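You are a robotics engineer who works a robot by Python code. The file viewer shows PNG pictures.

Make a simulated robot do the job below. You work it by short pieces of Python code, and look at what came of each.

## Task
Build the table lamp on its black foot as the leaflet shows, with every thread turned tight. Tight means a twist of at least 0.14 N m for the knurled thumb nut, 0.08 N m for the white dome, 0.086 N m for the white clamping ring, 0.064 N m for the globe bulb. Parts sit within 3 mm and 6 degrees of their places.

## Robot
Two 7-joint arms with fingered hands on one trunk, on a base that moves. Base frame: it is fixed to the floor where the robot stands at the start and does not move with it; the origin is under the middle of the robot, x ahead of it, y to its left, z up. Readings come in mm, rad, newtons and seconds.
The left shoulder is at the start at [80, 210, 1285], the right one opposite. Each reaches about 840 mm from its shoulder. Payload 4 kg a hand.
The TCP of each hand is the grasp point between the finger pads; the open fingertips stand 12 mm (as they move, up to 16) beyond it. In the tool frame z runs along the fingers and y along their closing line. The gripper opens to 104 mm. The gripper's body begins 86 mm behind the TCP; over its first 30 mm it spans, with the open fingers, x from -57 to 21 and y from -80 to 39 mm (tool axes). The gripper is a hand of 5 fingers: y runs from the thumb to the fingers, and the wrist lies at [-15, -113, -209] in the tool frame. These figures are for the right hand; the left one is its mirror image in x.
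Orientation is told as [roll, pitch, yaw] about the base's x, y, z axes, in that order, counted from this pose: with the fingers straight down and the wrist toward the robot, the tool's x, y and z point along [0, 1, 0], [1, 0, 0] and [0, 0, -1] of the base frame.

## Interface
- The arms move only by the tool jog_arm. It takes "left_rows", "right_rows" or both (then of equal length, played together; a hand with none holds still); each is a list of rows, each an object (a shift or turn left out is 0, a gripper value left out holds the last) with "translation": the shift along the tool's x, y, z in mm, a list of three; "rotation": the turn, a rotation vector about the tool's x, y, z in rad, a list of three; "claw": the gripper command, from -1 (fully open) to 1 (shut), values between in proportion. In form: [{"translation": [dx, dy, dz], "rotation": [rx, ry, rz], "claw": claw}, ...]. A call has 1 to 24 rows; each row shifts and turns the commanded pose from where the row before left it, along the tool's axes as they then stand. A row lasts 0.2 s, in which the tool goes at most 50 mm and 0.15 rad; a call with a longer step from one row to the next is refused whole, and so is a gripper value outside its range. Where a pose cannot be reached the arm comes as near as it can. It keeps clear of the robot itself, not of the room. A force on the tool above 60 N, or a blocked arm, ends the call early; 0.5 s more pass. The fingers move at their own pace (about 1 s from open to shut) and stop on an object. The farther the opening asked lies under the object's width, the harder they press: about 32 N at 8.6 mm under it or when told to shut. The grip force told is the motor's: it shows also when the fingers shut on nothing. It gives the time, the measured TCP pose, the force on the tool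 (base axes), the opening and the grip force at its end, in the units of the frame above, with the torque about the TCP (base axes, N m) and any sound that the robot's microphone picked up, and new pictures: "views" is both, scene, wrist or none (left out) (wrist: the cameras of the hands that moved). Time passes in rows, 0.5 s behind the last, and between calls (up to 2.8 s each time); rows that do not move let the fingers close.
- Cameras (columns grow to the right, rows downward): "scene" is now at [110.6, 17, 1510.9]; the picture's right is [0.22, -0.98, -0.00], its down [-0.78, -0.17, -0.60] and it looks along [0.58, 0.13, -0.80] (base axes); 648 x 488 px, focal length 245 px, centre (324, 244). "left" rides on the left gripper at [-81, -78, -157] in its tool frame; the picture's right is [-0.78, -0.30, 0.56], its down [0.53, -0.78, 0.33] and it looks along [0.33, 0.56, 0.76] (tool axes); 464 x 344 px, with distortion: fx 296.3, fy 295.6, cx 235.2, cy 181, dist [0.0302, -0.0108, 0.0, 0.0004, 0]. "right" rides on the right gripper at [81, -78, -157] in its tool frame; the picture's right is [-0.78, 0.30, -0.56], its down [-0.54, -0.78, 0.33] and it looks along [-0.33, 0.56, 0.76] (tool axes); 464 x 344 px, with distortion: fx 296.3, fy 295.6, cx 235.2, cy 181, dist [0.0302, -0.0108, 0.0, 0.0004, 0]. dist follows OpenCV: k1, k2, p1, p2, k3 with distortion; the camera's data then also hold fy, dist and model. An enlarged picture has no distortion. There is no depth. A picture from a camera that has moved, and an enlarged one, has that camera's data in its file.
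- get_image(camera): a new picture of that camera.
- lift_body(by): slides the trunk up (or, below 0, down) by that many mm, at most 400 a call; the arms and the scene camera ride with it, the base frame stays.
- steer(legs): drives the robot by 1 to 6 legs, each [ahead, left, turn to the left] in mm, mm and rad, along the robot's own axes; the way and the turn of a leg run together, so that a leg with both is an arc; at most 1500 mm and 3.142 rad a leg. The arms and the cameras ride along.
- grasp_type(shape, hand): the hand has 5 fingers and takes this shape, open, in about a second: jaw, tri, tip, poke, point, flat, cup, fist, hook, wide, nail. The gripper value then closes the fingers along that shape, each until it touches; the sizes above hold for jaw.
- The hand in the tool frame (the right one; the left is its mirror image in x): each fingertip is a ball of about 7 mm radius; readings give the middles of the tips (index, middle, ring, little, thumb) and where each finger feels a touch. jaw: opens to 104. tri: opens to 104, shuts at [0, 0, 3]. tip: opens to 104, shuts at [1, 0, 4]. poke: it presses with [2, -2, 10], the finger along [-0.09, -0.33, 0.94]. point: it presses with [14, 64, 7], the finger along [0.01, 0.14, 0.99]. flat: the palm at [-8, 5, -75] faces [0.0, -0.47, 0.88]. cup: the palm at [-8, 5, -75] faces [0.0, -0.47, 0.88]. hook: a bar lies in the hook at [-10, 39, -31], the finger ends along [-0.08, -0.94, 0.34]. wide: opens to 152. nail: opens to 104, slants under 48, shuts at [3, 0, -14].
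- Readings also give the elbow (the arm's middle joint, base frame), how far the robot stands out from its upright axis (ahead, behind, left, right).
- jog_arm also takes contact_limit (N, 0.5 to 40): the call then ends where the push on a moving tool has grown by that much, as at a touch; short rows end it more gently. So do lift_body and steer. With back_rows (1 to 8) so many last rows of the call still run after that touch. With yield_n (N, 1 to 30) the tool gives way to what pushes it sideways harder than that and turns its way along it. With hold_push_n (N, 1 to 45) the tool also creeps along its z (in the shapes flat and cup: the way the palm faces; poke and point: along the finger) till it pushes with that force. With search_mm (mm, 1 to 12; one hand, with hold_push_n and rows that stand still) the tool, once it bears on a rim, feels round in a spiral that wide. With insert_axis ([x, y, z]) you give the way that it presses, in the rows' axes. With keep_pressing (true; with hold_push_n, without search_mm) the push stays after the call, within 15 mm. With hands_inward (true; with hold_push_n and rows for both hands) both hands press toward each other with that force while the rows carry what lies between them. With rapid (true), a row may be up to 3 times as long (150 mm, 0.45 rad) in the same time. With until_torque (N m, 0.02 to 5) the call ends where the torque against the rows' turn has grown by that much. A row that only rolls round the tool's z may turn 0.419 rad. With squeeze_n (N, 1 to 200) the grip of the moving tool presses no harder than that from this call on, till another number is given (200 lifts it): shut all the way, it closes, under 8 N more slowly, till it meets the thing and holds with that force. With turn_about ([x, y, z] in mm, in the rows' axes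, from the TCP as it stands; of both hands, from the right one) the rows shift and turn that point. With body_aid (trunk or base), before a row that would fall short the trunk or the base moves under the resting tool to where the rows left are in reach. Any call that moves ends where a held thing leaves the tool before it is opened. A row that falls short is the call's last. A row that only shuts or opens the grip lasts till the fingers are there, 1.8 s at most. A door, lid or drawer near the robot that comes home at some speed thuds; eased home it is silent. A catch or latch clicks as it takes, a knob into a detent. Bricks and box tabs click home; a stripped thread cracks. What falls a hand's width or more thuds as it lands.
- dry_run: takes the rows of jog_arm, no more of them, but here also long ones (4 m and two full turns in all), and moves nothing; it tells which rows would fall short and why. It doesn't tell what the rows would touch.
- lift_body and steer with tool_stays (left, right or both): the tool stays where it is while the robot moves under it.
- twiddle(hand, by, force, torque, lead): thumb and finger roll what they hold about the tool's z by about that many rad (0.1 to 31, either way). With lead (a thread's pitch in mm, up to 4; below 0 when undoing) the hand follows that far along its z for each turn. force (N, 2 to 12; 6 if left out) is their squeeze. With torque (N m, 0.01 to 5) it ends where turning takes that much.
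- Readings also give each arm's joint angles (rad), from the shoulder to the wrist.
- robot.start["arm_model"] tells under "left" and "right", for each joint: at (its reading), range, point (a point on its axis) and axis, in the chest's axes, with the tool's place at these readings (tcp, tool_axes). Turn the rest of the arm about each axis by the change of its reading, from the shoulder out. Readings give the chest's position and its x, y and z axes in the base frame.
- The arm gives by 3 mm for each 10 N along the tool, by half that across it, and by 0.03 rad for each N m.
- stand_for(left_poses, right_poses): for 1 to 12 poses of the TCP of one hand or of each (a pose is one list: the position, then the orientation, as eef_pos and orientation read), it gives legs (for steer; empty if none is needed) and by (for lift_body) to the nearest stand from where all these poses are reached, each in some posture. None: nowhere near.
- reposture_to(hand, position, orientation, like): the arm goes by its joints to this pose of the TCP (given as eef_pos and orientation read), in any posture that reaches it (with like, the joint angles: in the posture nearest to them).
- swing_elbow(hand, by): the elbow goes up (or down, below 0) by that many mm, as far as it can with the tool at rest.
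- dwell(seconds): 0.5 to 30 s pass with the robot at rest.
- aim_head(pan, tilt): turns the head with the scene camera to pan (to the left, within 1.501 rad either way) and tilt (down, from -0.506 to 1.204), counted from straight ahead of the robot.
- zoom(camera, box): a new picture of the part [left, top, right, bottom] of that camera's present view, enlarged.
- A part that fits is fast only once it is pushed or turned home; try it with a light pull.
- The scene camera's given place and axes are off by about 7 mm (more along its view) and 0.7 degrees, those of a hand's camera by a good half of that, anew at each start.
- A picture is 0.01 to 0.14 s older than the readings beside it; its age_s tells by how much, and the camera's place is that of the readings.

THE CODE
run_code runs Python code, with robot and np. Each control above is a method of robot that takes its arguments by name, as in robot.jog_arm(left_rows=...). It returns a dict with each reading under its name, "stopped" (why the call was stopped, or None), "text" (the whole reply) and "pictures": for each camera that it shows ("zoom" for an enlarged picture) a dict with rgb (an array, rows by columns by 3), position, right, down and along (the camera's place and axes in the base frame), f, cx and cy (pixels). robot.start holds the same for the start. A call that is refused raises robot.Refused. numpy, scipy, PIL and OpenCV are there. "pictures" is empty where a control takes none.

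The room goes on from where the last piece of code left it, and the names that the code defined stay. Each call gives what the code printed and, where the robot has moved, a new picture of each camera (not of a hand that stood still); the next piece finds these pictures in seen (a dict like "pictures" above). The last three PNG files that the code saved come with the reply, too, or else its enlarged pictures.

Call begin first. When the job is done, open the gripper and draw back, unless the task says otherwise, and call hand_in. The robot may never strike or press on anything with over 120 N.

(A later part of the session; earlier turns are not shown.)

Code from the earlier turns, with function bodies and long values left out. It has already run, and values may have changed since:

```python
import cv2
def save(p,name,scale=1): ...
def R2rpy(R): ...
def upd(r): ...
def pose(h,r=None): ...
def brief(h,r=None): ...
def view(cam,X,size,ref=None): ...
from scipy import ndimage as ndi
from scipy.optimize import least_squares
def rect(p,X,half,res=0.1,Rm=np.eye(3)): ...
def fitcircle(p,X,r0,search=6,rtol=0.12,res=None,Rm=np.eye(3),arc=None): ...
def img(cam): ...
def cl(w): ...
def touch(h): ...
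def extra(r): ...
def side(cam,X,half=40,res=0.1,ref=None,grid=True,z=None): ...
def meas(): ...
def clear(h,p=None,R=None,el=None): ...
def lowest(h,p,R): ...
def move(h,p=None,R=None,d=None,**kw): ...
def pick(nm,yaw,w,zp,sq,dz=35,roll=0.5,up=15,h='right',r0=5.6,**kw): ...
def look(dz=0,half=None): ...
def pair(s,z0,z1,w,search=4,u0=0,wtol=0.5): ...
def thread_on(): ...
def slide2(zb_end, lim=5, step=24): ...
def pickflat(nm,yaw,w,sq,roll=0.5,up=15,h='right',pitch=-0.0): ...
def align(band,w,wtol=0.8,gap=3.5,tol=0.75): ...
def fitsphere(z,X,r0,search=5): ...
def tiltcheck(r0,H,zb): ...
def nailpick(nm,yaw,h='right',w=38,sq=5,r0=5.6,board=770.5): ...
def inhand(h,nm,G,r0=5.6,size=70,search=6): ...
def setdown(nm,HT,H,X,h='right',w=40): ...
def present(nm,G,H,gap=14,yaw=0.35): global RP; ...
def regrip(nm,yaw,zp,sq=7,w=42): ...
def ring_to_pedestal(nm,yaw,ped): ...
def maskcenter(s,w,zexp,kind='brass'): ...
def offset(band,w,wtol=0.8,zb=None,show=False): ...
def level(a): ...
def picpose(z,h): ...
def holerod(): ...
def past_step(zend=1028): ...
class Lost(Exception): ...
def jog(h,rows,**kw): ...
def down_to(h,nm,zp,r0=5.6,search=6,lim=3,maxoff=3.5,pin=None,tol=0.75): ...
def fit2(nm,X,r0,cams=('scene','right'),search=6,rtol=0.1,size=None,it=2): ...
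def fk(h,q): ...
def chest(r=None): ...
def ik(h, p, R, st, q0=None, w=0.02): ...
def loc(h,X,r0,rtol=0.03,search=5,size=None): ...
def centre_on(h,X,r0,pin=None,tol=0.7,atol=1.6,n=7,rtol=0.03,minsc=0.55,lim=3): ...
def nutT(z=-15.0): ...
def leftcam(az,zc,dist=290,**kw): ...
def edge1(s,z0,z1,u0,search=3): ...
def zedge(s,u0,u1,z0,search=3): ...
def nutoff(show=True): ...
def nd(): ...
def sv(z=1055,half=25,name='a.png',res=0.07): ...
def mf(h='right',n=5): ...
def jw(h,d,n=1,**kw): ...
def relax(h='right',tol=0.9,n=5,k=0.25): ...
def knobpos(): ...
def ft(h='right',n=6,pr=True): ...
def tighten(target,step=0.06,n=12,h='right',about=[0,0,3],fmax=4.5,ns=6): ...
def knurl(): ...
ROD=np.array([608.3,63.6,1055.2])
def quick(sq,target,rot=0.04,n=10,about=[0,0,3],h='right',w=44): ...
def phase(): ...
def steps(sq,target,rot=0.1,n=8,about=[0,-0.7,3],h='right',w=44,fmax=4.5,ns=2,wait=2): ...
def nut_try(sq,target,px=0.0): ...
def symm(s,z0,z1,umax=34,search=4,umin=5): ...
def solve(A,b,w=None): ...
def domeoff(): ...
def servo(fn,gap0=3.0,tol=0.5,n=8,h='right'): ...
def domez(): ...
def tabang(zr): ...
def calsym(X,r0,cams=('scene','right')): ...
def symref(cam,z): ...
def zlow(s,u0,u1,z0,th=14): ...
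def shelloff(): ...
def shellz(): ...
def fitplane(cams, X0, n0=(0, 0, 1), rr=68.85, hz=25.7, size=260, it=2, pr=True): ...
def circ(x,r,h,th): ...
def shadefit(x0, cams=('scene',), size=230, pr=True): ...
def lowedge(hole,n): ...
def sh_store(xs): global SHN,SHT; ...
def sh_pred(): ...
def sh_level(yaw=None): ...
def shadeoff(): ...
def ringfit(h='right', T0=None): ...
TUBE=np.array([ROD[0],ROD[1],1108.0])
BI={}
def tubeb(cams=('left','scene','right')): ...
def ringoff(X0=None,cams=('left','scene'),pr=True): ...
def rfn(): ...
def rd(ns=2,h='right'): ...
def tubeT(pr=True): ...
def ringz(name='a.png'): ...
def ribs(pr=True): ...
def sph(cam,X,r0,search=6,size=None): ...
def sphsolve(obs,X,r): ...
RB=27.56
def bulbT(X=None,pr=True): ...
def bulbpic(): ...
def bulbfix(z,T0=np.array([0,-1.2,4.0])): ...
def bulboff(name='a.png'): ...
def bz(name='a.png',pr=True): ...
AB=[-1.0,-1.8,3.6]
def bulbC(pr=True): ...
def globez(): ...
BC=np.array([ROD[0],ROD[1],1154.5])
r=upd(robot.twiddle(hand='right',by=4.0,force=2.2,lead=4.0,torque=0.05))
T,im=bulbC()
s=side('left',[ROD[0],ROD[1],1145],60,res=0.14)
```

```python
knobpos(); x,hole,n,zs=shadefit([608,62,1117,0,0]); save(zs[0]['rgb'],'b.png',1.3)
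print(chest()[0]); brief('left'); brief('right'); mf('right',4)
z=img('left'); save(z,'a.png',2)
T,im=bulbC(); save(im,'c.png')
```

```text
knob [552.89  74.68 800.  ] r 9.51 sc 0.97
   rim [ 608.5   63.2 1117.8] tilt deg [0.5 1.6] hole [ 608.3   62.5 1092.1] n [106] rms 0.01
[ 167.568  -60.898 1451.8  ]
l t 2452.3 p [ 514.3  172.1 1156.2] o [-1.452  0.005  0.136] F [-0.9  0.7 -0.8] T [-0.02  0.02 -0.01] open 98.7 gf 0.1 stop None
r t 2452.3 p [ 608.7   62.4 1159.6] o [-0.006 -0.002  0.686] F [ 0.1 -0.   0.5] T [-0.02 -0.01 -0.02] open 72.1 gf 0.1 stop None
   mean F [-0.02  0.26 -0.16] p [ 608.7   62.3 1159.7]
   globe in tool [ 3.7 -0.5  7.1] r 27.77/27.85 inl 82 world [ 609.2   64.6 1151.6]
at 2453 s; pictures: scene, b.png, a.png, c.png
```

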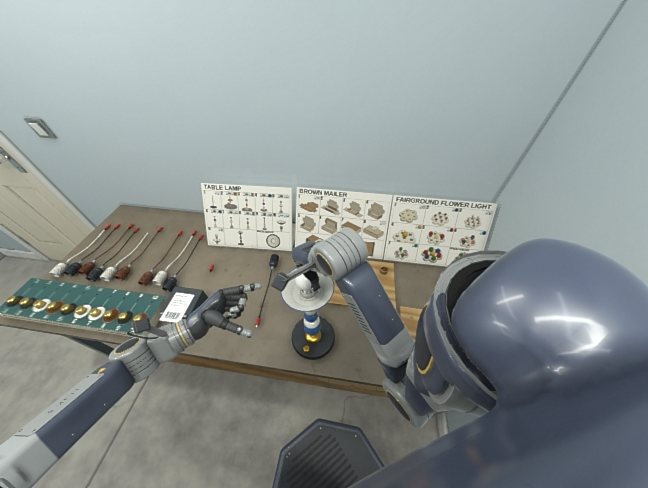

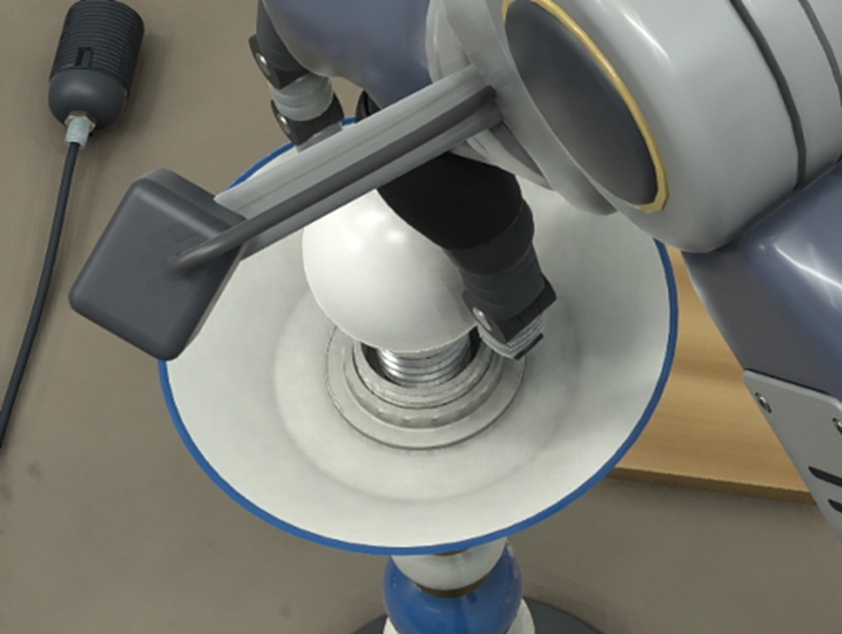

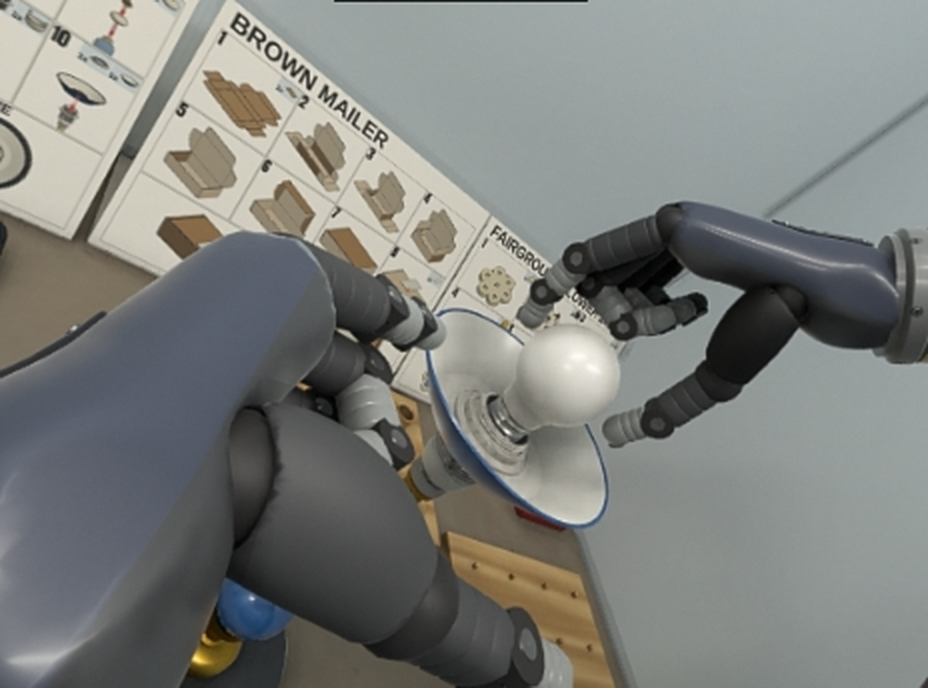

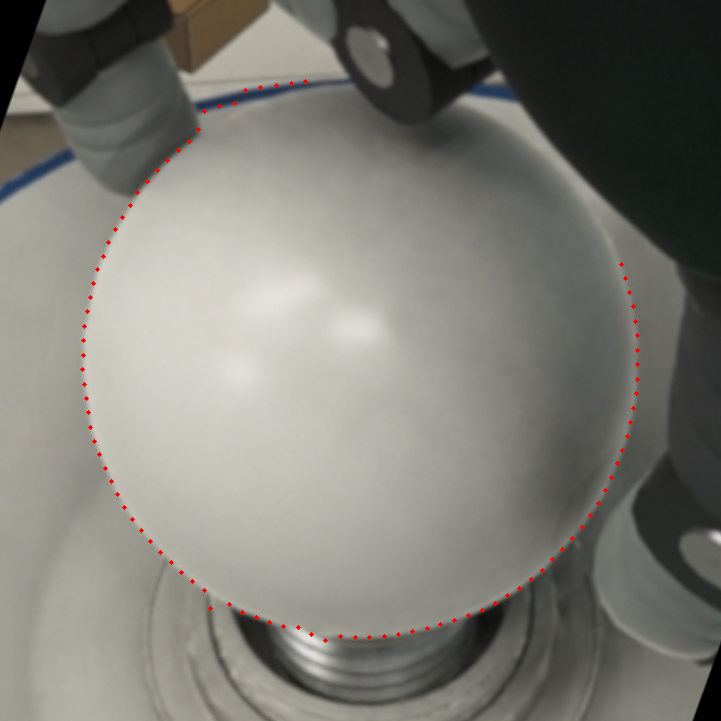

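```python
def bcentre(zt=7.0,n=5):
    for i in range(n):
        T,im=bulbC(); d=T-np.array([0,-0.8,zt])
        if np.linalg.norm(d[:2])>6: return False
        if abs(d[0])<0.8 and abs(d[1])<0.8 and abs(d[2])<1.3: return True
        jog('right',[{'translation':(d*[0.7,0.7,0.6]).tolist()}],contact_limit=3)
    return False
jog('right',[{'claw':cl(58)}]); print(bcentre()); touch('right')
r=upd(robot.twiddle(hand='right',by=3.5,force=2.2,lead=4.0,torque=0.05)); extra(r); brief('right'); touch('right')
BC[2]-=2.5; BC[2]=globez(); T,im=bulbC(); s=side('left',[ROD[0],ROD[1],1145],60,res=0.14); save(s['im'],'b.png'); bz();
```

```text
globe in tool [ 3.7 -0.5  7.1] r 27.77/27.85 inl 82 world [ 609.1   64.5 1151.6]
   globe in tool [ 1.4 -0.2  8.5] r 27.90/27.84 inl 80 world [ 609.2   63.3 1151.6]
   globe in tool [-0.1 -0.   5.9] r 27.75/27.85 inl 77 world [ 608.3   64.7 1151.6]
True
   touch None tips [-0.1, 36.9, 3.9] [-0.2, -38.1, 3.5]
  >> fingers rolled: 3.473
  >> strokes: 7
r t 2471.7 p [ 607.3   64.5 1156.2] o [-0.006 -0.002  0.686] F [ 1.   0.7 -0.6] T [-0.03  0.   -0.01] open 60.8 gf 0.0 stop None
   touch None tips [8.3, 36.9, 4.1] [-8.0, -36.2, 2.7]
   globe over tube top 40.73, lateral -0.34 (sc 0.72 0.61)
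   globe in tool [ 0.6 -1.1  7. ] r 27.73/27.85 inl 75 world [ 606.9   65.2 1148.7]
   edges [(1109.6, -14.7), (1108.3, 9.3), (1105.9, -10.9), (1104.6, 12.4), (1102.8, -18.0), (1100.7, 22.1), (1099.3, -10.9), (1098.7, 9.5)]
at 2472 s; pictures: scene, right, b.png, a.png
```

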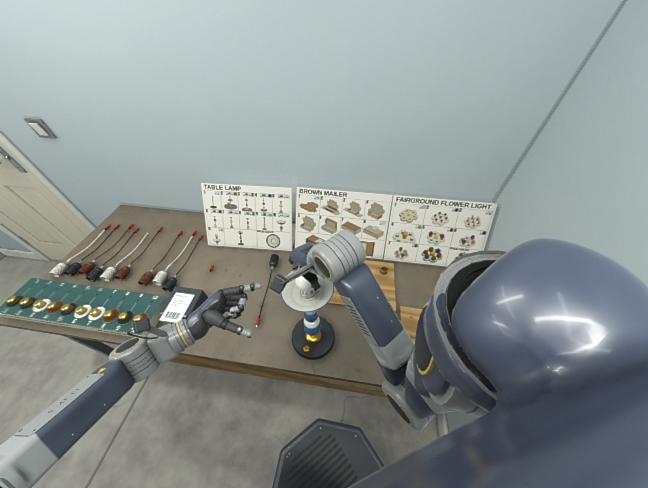

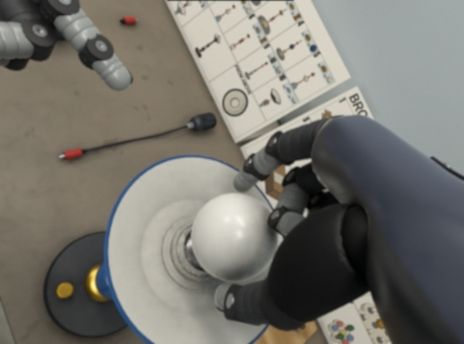

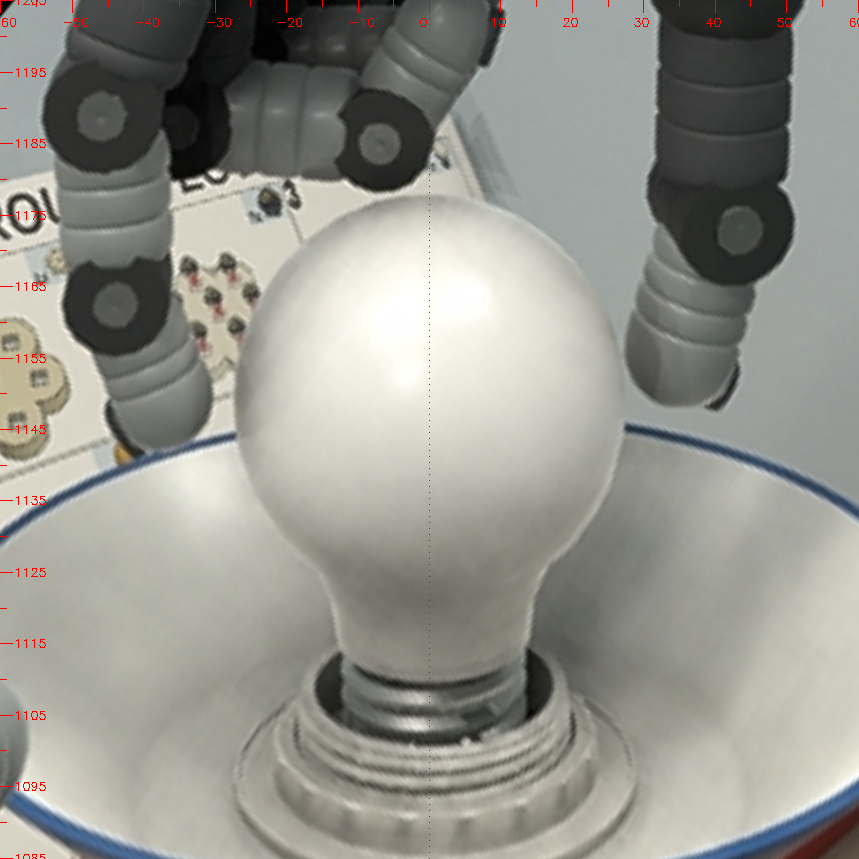

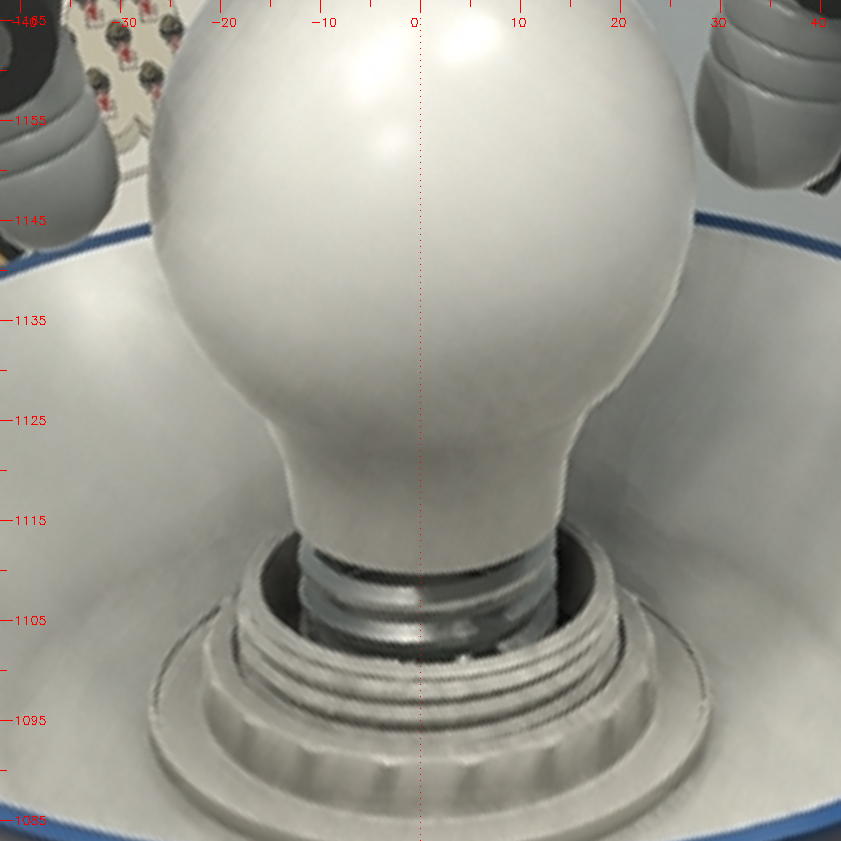

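```python
AB=[0,-0.9,5]
def stroke(y1=1.36,y0=0.46,sq=3.5):
    jog('right',[{'claw':cl(59)}]); yaw=R2rpy(pose('right')[1])[2]; n=int(np.ceil(abs(y1-yaw)/0.13))
    if n: jog('right',[{'rotation':[0,0,-(y1-yaw)/n]}]*n,turn_about=AB)
    p,R=pose('right'); o=R2rpy(R)
    if np.abs(o[:2]).max()>0.015: move('right',R=[0,0,o[2]],quiet=True)
    if not bcentre(6.5): print('  not centred'); T,im=bulbC(False); assert np.hypot(T[0],T[1]+0.8)<1.6
    jog('right',[{'claw':1}],squeeze_n=sq); jog('right',[{}]); T,F=rd(1)
    while R2rpy(pose('right')[1])[2]>y0+0.02:
        if np.hypot(*F[:2])>3.6: print('  side force'); return 'force'
        n=int(min(8,round((R2rpy(pose('right')[1])[2]-y0)/0.04)))
        r=jog('right',[{'rotation':[0,0,0.04],'translation':[0,0,0.023]}]*max(n,1),turn_about=AB,until_torque=0.045); st=r['stopped']; T,F=rd(3)
        if st: print('   stop:',st)
        if T>0.04: return 'snug'
    return 'end'
out=stroke(); print(out); BC[2]=globez(); bz()
if out=='end':
    out=stroke(); print(out); BC[2]=globez(); bz()
```

```text
globe in tool [ 1.1 -2.1  5.5] r 27.81/27.85 inl 63 world [ 607.2   65.1 1148.7]
   globe in tool [ 0.4 -2.2  5.8] r 27.73/27.85 inl 58 world [ 605.2   63.9 1148.7]
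   globe in tool [-0.6 -1.1  7.3] r 27.83/27.85 inl 60 world [ 607.9   65.8 1148.7]
   yaw 1.35 z 1156.7 Tz [-0.01  0.04] mean 0.015 Ftool [-0.6  0.8 -0.2] gf 3.3 open 49.6 touch [[0.6, 26.0, 3.9], [-0.4, -26.9, 2.5]]
   yaw 1.04 z 1155.9 Tz [0.02 0.02 0.02 0.05] mean 0.027 Ftool [-0.4  1.2 -0.3] gf 3.3 open 49.9 touch [[-0.2, 27.3, 4.8], [0.1, -25.7, 2.8]]
   yaw 0.72 z 1156.1 Tz [0.03 0.03 0.03 0.  ] mean 0.022 Ftool [ 0.3  2.6 -0.1] gf 3.3 open 50.0 touch [[0.0, 27.4, 4.5], [-0.4, -24.7, 2.3]]
   yaw 0.44 z 1156.9 Tz [ 0.03  0.03  0.06 -0.02] mean 0.025 Ftool [1.  3.2 0. ] gf 3.4 open 50.1 touch [[-0.2, 28.0, 3.9], [1.7, -24.7, 3.1]]
end
   globe over tube top 40.54, lateral -0.84 (sc 0.65 0.64)
   edges [(1108.8, -16.6), (1108.0, 12.0), (1105.5, -7.8), (1104.2, 15.4), (1102.4, -19.9), (1100.3, 21.4), (1099.0, -11.4), (1098.4, 10.1)]
   globe in tool [-1.7 -1.4  8.1] r 27.88/27.84 inl 64 world [ 609.8   64.3 1148.5]
   globe in tool [-0.4 -0.5  7. ] r 27.74/27.85 inl 62 world [ 609.1   65.2 1148.5]
   yaw 1.36 z 1156.8 Tz [-0.04  0.02] mean -0.010 Ftool [-1.1  0.9 -0.4] gf 3.2 open 49.3 touch [[-0.6, 27.0, 4.0], [-1.2, -26.9, 3.4]]
   yaw 1.04 z 1156.8 Tz [ 0.03  0.02  0.02 -0.01] mean 0.015 Ftool [-0.6  2.5  0.5] gf 3.3 open 49.8 touch [[-1.3, 28.1, 4.0], [0.1, -24.9, 2.5]]
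   yaw 0.72 z 1155.7 Tz [0.   0.01 0.04 0.06] mean 0.027 Ftool [ 0.7  3.6 -0.1] gf 3.8 open 50.1 touch [[-0.9, 29.5, 3.8], [0.1, -24.9, 3.7]]
  side force
force
   globe over tube top 40.08, lateral -0.62 (sc 0.65 0.57)
   edges [(1109.3, -17.9), (1108.7, 12.0), (1106.3, -9.5), (1105.0, 13.9), (1103.2, -17.6), (1101.3, 22.8), (1100.0, -11.5), (1099.4, 9.6)]
at 2497 s; pictures: scene, right, a.png
```

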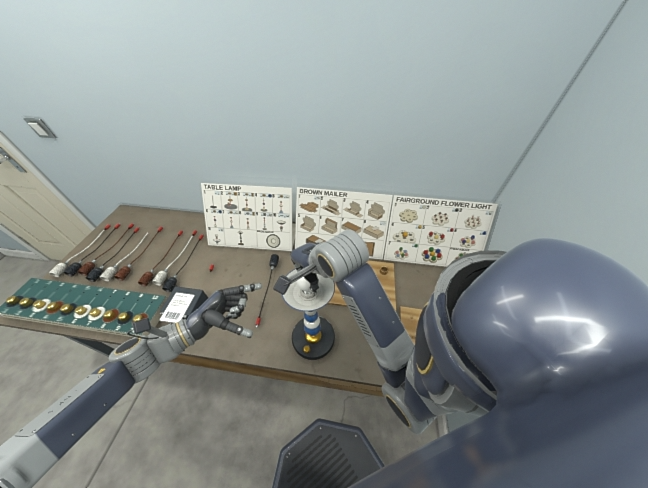

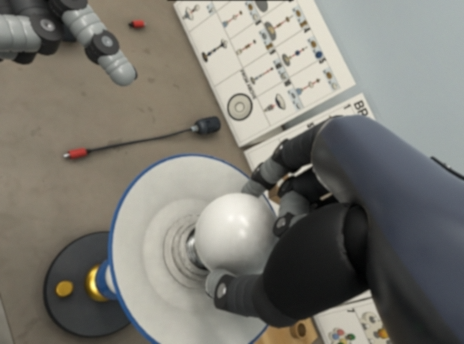

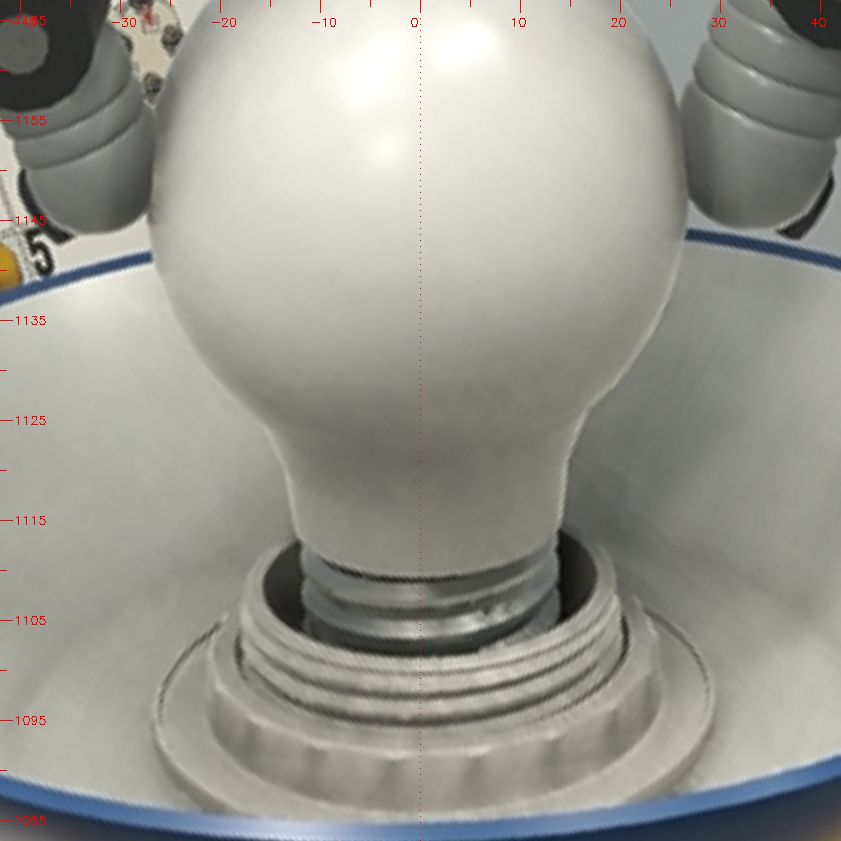

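```python
def stroke(y1=1.36,y0=0.46,sq=3.5):
    jog('right',[{'claw':cl(59)}]); yaw=R2rpy(pose('right')[1])[2]; n=int(np.ceil(abs(y1-yaw)/0.13)); a=(y1-yaw)/max(n,1)
    if n: jog('right',[{'rotation':[0,0,-a],'translation':[-0.8*a,-2.8*a,0]}]*n,turn_about=AB)
    p,R=pose('right'); o=R2rpy(R)
    if np.abs(o[:2]).max()>0.015: move('right',R=[0,0,o[2]],quiet=True)
    if not bcentre(6.5): print('  not centred'); T,im=bulbC(False); assert np.hypot(T[0],T[1]+0.8)<1.6
    jog('right',[{'claw':1}],squeeze_n=sq); jog('right',[{}]); T,F=rd(1)
    while R2rpy(pose('right')[1])[2]>y0+0.02:
        if np.hypot(*F[:2])>3.2: print('  side force'); return 'force'
        n=int(min(8,round((R2rpy(pose('right')[1])[2]-y0)/0.04)))
        r=jog('right',[{'rotation':[0,0,0.04],'translation':[0.035,0.12+0.03*np.clip(F[1]-0.3,-2,2),0.023]}]*max(n,1),turn_about=AB,until_torque=0.045); st=r['stopped']; T,F=rd(3)
        if st: print('   stop:',st)
        if T>0.045: return 'snug'
    return 'end'
for k in range(3):
    out=stroke(); print(out); BC[2]=globez(); bz()
    if out!='end': break
```

```text
globe in tool [-2.9  0.8  8.3] r 27.85/27.84 inl 62 world [ 611.1   63.6 1148.1]
   globe in tool [-1.6 -0.5  5.6] r 27.72/27.85 inl 58 world [ 610.7   63.1 1148.1]
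   globe in tool [-0.  -0.6  7.1] r 27.86/27.85 inl 65 world [ 609.8   63.1 1148.1]
   yaw 1.35 z 1154.4 Tz [0.04 0.01] mean 0.025 Ftool [-0.1  0.7 -0.1] gf 3.1 open 49.4 touch [[-1.1, 26.6, 4.2], [-0.3, -27.2, 3.0]]
   yaw 1.04 z 1155.9 Tz [ 0.03  0.    0.02 -0.01] mean 0.010 Ftool [-0.5  2.4 -0.6] gf 3.5 open 49.9 touch [[-1.2, 26.9, 4.1], [-0.2, -26.2, 2.8]]
   yaw 0.72 z 1155.2 Tz [0.03 0.02 0.06 0.04] mean 0.037 Ftool [0.9 0.7 0.2] gf 3.7 open 49.8 touch [[-0.2, 25.5, 3.0], [-0.4, -26.7, 2.8]]
   yaw 0.48 z 1155.7 Tz [ 0.02 -0.01  0.01  0.03] mean 0.012 Ftool [0.7 0.1 0.3] gf 3.3 open 49.8 touch [[-1.6, 25.7, 4.3], [-0.4, -27.0, 2.4]]
end
   globe over tube top 39.70, lateral -1.01 (sc 0.65 0.58)
   edges [(1108.8, -7.6), (1106.4, -8.5), (1105.0, 11.7), (1103.3, -15.3), (1101.3, 20.5), (1100.0, -10.1), (1099.4, 8.9)]
   globe in tool [0.7 0.8 6.8] r 27.47/27.85 inl 64 world [ 611.2   63.4 1147.7]
   globe in tool [-0.3  0.6  7.7] r 27.69/27.84 inl 64 world [ 611.3   64.  1147.7]
   globe in tool [-0.  -0.8  5.9] r 27.54/27.85 inl 61 world [ 610.6   64.  1147.7]
   yaw 1.36 z 1154.5 Tz [-0.01 -0.01] mean -0.010 Ftool [-0.3  1.1 -0.2] gf 3.4 open 48.9 touch [[-0.7, 25.7, 4.1], [0.0, -26.4, 2.7]]
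   yaw 1.04 z 1154.8 Tz [0.03 0.02 0.01 0.  ] mean 0.015 Ftool [0.1 0.5 0.4] gf 3.9 open 48.8 touch [[-0.2, 26.1, 3.8], [-0.4, -27.7, 2.4]]
   yaw 0.72 z 1155.1 Tz [ 0.03  0.    0.02 -0.01] mean 0.010 Ftool [ 0.3 -1.1 -0.6] gf 3.9 open 49.6 touch [[0.3, 25.9, 3.3], [0.4, -28.2, 2.6]]
   yaw 0.44 z 1155.9 Tz [-0.01  0.    0.06 -0.01] mean 0.010 Ftool [ 0.1 -0.4  0. ] gf 3.4 open 49.6 touch [[0.2, 26.7, 4.0], [-0.2, -28.6, 3.2]]
end
   globe over tube top 38.93, lateral -1.03 (sc 0.67 0.53)
   edges [(1109.7, -5.6), (1107.9, -6.1), (1106.4, 5.3), (1104.7, -8.1), (1102.7, 19.3), (1101.5, -7.8), (1100.9, 5.8), (1099.4, -12.3), (1098.5, 11.7)]
   globe in tool [ 1.6 -1.4  6.2] r 27.44/27.85 inl 67 world [ 609.8   62.  1146.9]
   globe in tool [-0.1 -1.9  6.8] r 27.74/27.85 inl 61 world [ 610.9   62.4 1146.9]
   globe in tool [ 0.3 -0.6  6.6] r 27.65/27.85 inl 66 world [ 610.9   63.2 1146.9]
   yaw 1.35 z 1155.9 Tz [-0.01  0.  ] mean -0.005 Ftool [-0.7  1.  -0.8] gf 3.3 open 49.9 touch [[-0.4, 27.2, 4.1], [-0.6, -25.8, 2.6]]
   yaw 1.04 z 1154.1 Tz [ 0.02  0.03 -0.03  0.05] mean 0.017 Ftool [-0.4  1.7 -1.1] gf 3.0 open 49.6 touch [[-0.5, 28.3, 3.7], [0.1, -26.3, 3.5]]
   yaw 0.72 z 1153.7 Tz [-0.01  0.01  0.01  0.  ] mean 0.002 Ftool [ 0.2  0.4 -0. ] gf 2.8 open 49.0 touch [[-0.2, 26.7, 3.7], [-0.2, -26.8, 3.3]]
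   yaw 0.44 z 1154.7 Tz [-0.01  0.01  0.05 -0.02] mean 0.007 Ftool [-0.  -0.5  0.1] gf 3.8 open 48.7 touch [[0.2, 25.3, 3.2], [0.4, -26.6, 3.2]]
end
   globe over tube top 38.36, lateral -1.00 (sc 0.68 0.56)
   edges [(1107.6, -7.4), (1106.3, 5.4), (1104.6, -7.0), (1102.6, 17.9), (1101.3, -7.3), (1100.7, 6.4), (1099.2, -12.1), (1098.4, 10.8)]
at 2542 s; pictures: scene, right, a.png
```

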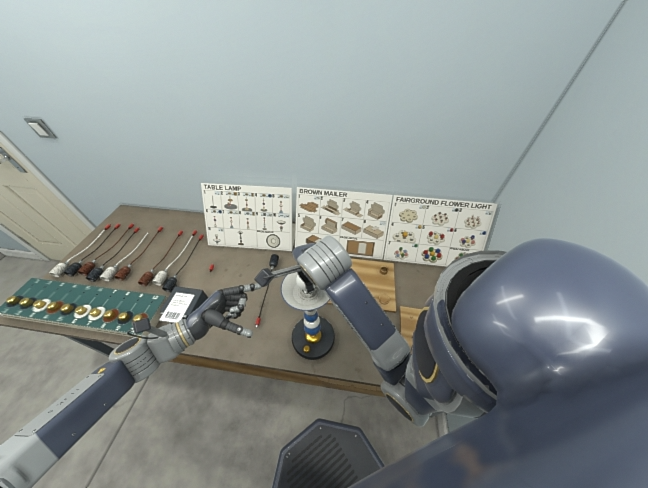

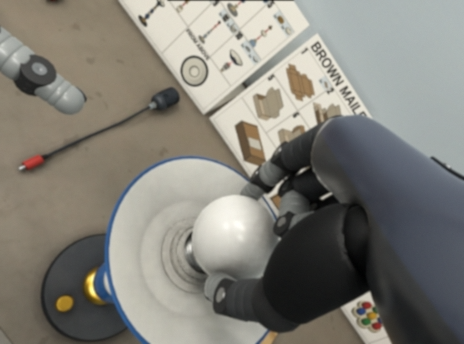

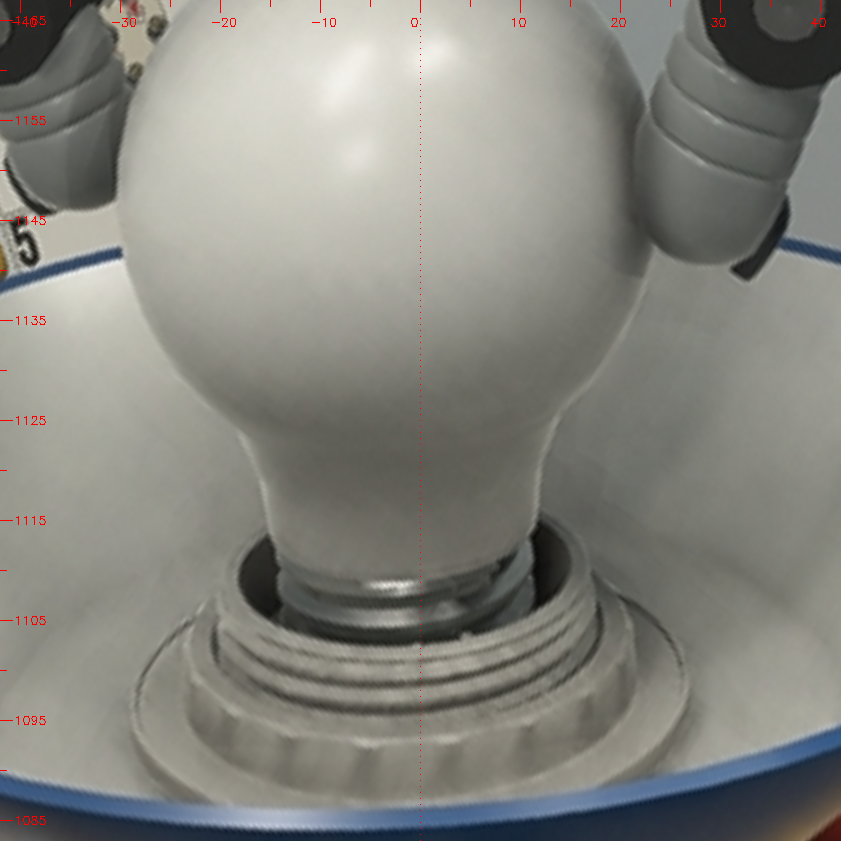

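```python
for k in range(4):
    out=stroke(); print(out); BC[2]=globez()
    if out!='end': break
bz(); knobpos()
```

```text
globe in tool [ 0.7 -1.   6.2] r 27.50/27.85 inl 63 world [ 611.    63.6 1146.4]
   yaw 1.36 z 1154.6 Tz [0.01 0.03] mean 0.020 Ftool [ 0.2  0.1 -0.4] gf 3.8 open 49.6 touch [[-0.9, 27.2, 4.1], [-0.9, -26.9, 2.2]]
   yaw 1.04 z 1153.9 Tz [ 0.03  0.01 -0.01  0.03] mean 0.015 Ftool [0.4 0.4 0.2] gf 3.7 open 49.7 touch [[-1.1, 27.3, 4.0], [-1.2, -26.7, 2.9]]
   yaw 0.72 z 1155.7 Tz [0.06 0.02 0.02 0.04] mean 0.035 Ftool [ 0.6  0.2 -0.4] gf 2.9 open 49.7 touch [[-0.8, 27.6, 4.5], [-1.3, -27.2, 3.9]]
   yaw 0.48 z 1155.5 Tz [ 0.04 -0.01 -0.03  0.03] mean 0.007 Ftool [0.9 0.6 0.2] gf 3.6 open 49.7 touch [[-1.0, 26.8, 4.6], [-1.1, -27.0, 3.0]]
end
   globe over tube top 37.92, lateral -1.31 (sc 0.64 0.52)
   globe in tool [-1.1  1.2  7.5] r 27.82/27.84 inl 64 world [ 612.9   62.7 1145.9]
   globe in tool [-0.5 -0.5  7. ] r 27.93/27.85 inl 58 world [ 613.5   63.9 1145.9]
   yaw 1.36 z 1153.8 Tz [ 0.01 -0.02] mean -0.005 Ftool [-0.2  0.5 -0.3] gf 3.0 open 49.8 touch [[-0.2, 26.8, 3.8], [1.3, -26.0, 3.5]]
   yaw 1.04 z 1153.9 Tz [ 0.02  0.   -0.01  0.02] mean 0.007 Ftool [ 0.1  0.4 -0.5] gf 3.7 open 49.7 touch [[0.3, 26.9, 3.1], [1.6, -26.2, 3.0]]
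   yaw 0.72 z 1153.0 Tz [0.01 0.01 0.01 0.03] mean 0.015 Ftool [ 0.1 -0.5  0.3] gf 3.5 open 49.4 touch [[-0.5, 27.1, 4.0], [1.4, -26.6, 3.1]]
   yaw 0.44 z 1153.3 Tz [0.02 0.   0.   0.01] mean 0.007 Ftool [-0.8 -2.6 -0.8] gf 3.0 open 49.5 touch [[0.4, 26.1, 4.4], [1.1, -28.2, 2.8]]
end
   globe over tube top 37.36, lateral -1.31 (sc 0.64 0.53)
   globe in tool [1.7 0.7 7.7] r 27.73/27.85 inl 63 world [ 611.8   63.7 1145.4]
   globe in tool [-1.4 -1.4  7. ] r 27.95/27.85 inl 63 world [ 611.8   64.4 1145.4]
   globe in tool [-0.3 -1.5  6.1] r 27.85/27.85 inl 58 world [ 611.6   62.8 1145.4]
   yaw 1.35 z 1153.0 Tz [-0.03  0.01] mean -0.010 Ftool [0.4 1.  0.4] gf 3.8 open 49.3 touch [[-0.1, 26.0, 4.6], [0.2, -27.5, 2.9]]
   yaw 1.04 z 1152.5 Tz [-0.01 -0.03  0.01  0.03] mean 0.000 Ftool [ 1.   0.  -0.1] gf 3.5 open 49.3 touch [[-0.4, 25.9, 3.4], [-0.1, -28.1, 3.0]]
   yaw 0.72 z 1154.0 Tz [-0.01 -0.01 -0.01  0.01] mean -0.005 Ftool [ 0.6  0.6 -0. ] gf 3.5 open 49.4 touch [[0.2, 26.7, 3.3], [-0.6, -27.7, 3.3]]
   yaw 0.48 z 1152.2 Tz [ 0.04 -0.02  0.01 -0.01] mean 0.005 Ftool [-0.1 -1.2  0.1] gf 2.8 open 49.4 touch [[0.5, 25.5, 3.9], [-0.3, -28.2, 2.5]]
end
   globe over tube top 37.02, lateral -1.15 (sc 0.64 0.50)
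   globe in tool [ 0.6 -1.6  7.5] r 27.86/27.85 inl 59 world [ 611.8   63.9 1145. ]
   yaw 1.36 z 1151.8 Tz [-0.02  0.01] mean -0.005 Ftool [-0.2  0.8 -0. ] gf 3.7 open 49.7 touch [[0.3, 26.0, 3.9], [-1.0, -28.4, 2.9]]
   yaw 1.04 z 1152.2 Tz [ 0.    0.03 -0.02  0.02] mean 0.007 Ftool [ 0.7  1.  -0.3] gf 3.8 open 50.0 touch [[0.2, 26.1, 3.5], [-0.8, -27.7, 2.8]]
   yaw 0.78 z 1152.3 Tz [ 0.03  0.03 -0.01  0.04] mean 0.022 Ftool [0.  0.7 0.7] gf 3.2 open 50.0 touch [[-0.4, 26.3, 3.5], [-1.0, -26.9, 3.2]]
   stop: stopped in row 7 (right hand): the torque grew by the amount asked; the commanded pose is now the measured one
   yaw 0.70 z 1152.8 Tz [0.07 0.07 0.04 0.03] mean 0.052 Ftool [ 0.5  1.1 -0.5] gf 2.9 open 49.9 touch [[0.1, 26.0, 4.1], [0.4, -27.4, 2.7]]
   stop: stopped in row 3 (right hand): the torque grew by the amount asked; the commanded pose is now the measured one
snug
   globe over tube top 36.58, lateral -0.95 (sc 0.65 0.50)
   edges [(1107.7, -8.8), (1107.0, 7.7), (1105.3, -6.0), (1103.3, 20.7), (1102.0, -9.1), (1101.4, 9.1), (1100.0, -15.5), (1099.2, 12.9)]
   knob [552.88  74.67 800.  ] r 9.49 sc 0.98
at 2599 s; pictures: scene, right, a.png
```

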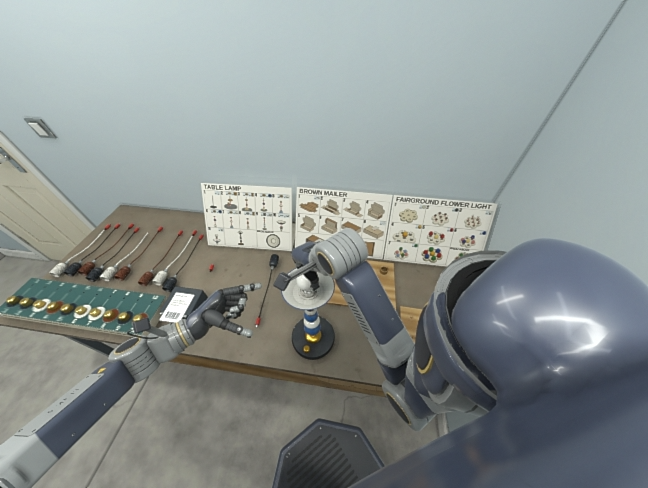

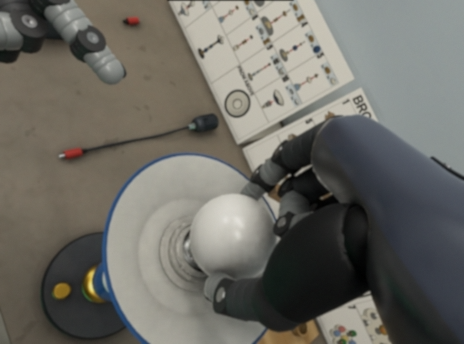

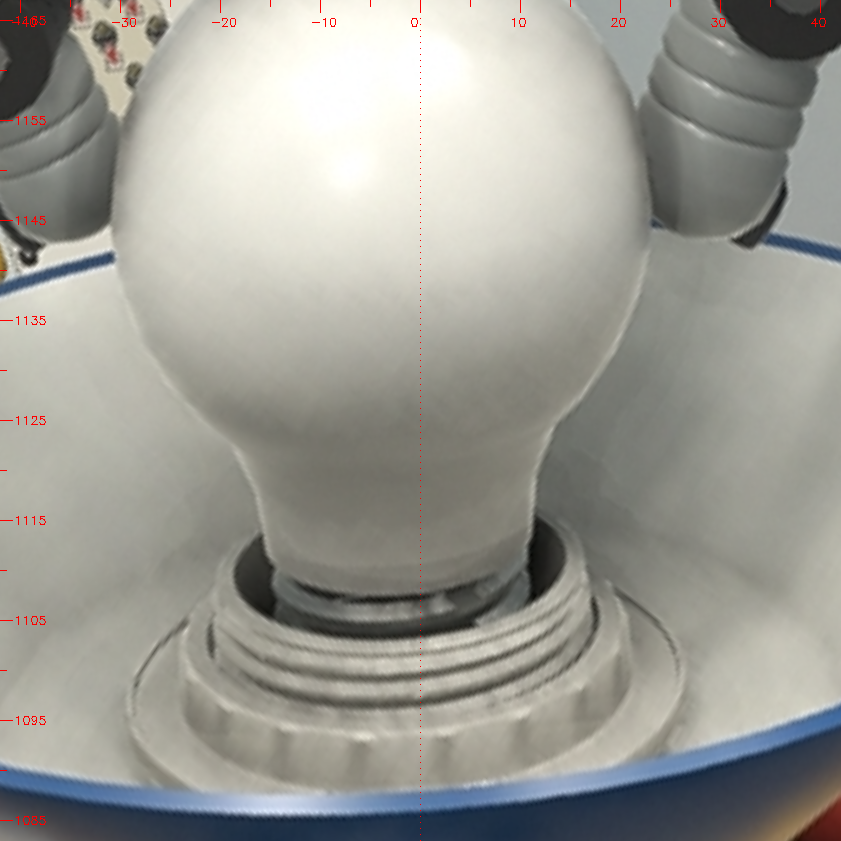

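```python
jog('right',[{'claw':cl(64)}]); brief('right'); touch('right'); mf('right',4)
x,hole,n,zs=shadefit([610,62,1117,0,0]); save(zs[0]['rgb'],'b.png',1.3)
bz('c.png')
s=side('left',[ROD[0],ROD[1],1090],95,res=0.22); save(s['im'],'a.png'); brief('left')
```

```text
r t 2600.8 p [ 612.    63.5 1152.7] o [0.    0.    0.701] F [ 0.6 -1.1 -0.3] T [ 0.02 -0.03 -0.02] open 64.8 gf 0.0 stop None
   touch None tips [-0.6, 40.7, 4.0] [-0.4, -40.5, 2.2]
   mean F [-0.05  0.12  0.03] p [ 612.    63.5 1152.7]
   rim [ 611.4   62.7 1117.8] tilt deg [3.3 1. ] hole [ 609.9   62.3 1092.1] n [107] rms 0.01
   edges [(1107.6, -9.2), (1106.9, 6.8), (1103.2, 20.8), (1101.9, -9.5), (1101.3, 8.6), (1099.8, -14.7), (1099.0, 13.6)]
l t 2601.7 p [ 515.2  170.8 1155.8] o [-1.452  0.004  0.136] F [0.3 0.5 0.5] T [-0.01 -0.02 -0.03] open 98.7 gf 0.1 stop None
at 2602 s; pictures: scene, right, b.png, c.png, a.png
```

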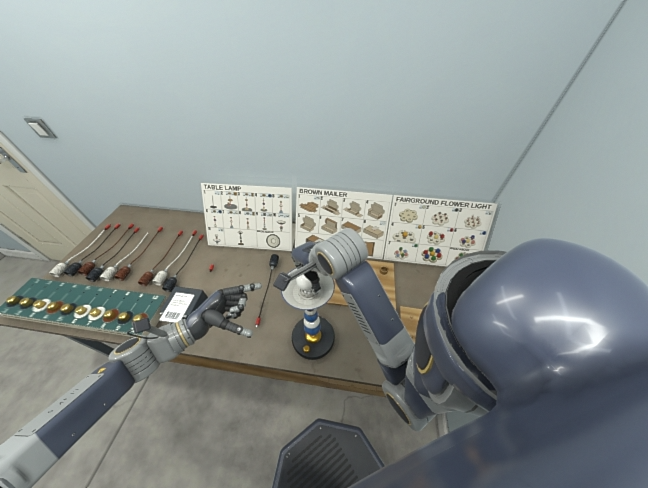

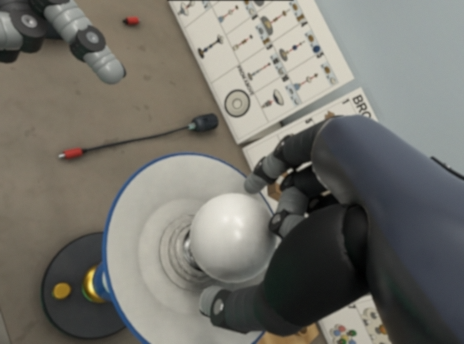

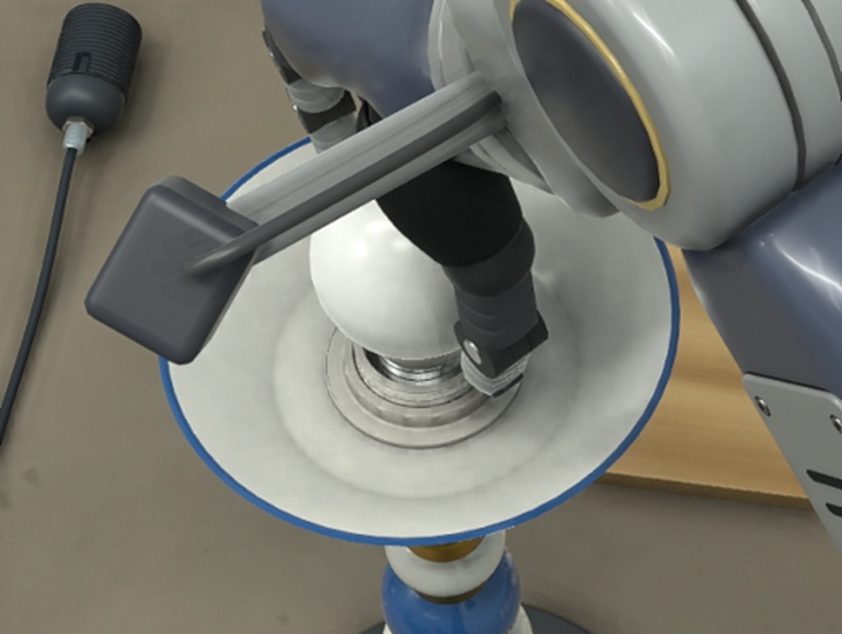

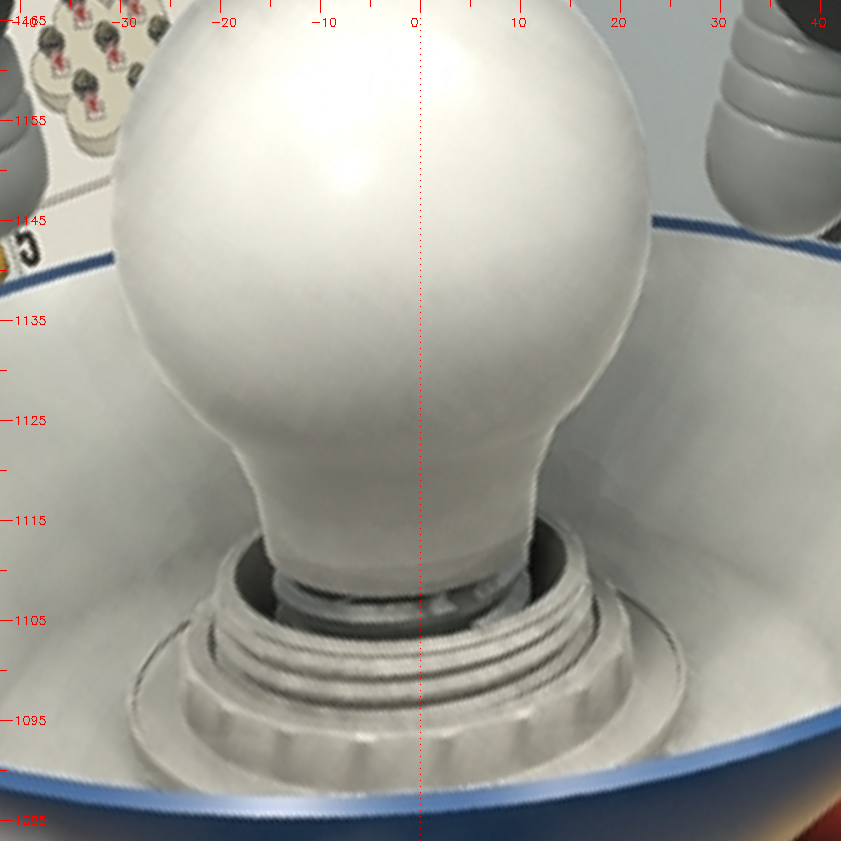

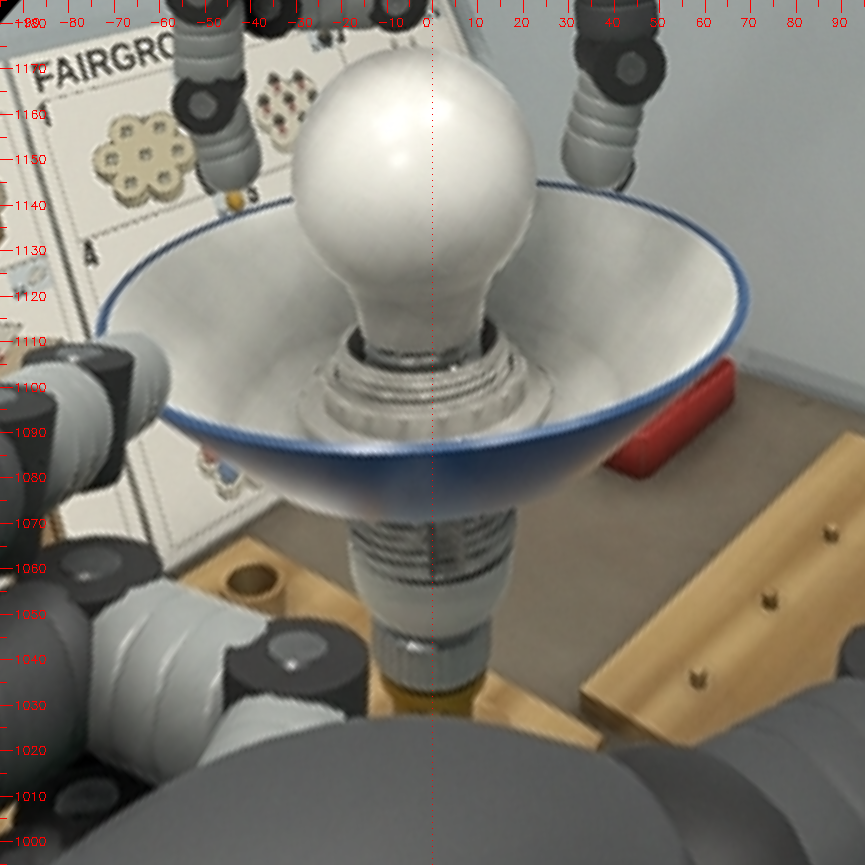

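```python
leftcam(128,1070,290)
s=side('left',[ROD[0],ROD[1],1070],36,res=0.08); save(s['im'],'a.png')
s2=side('left',[ROD[0],ROD[1],1050],110,res=0.25); save(s2['im'],'b.png')
import os; print([f for f in os.listdir('.') if not f[0].isdigit()][:50])
```

```text
l t 2604.3 p [522.9 161.4 974.9] o [-1.452  0.002  0.136] F [ 0.5 -0.1  0. ] T [-0.   -0.01 -0.02] open 98.7 gf 0.0 stop None
   clr rod: forearm 313 wrist 252 cam 276 palm 182 | elbow [ 196.  293. 1213.] wrist [383. 353. 985.] q [ 0.05  0.66 -1.64  0.23  0.    1.27  2.16]
['now.json', '.link', '.new', 'a.png', '.mark', 'c.png', 's.png', 'scene.png', '.shown', 'printed.txt', 'leaflet_full.dat', 'pics', 'b.png', 'right.png']
at 2604 s; pictures: scene, left, a.png, b.png
```

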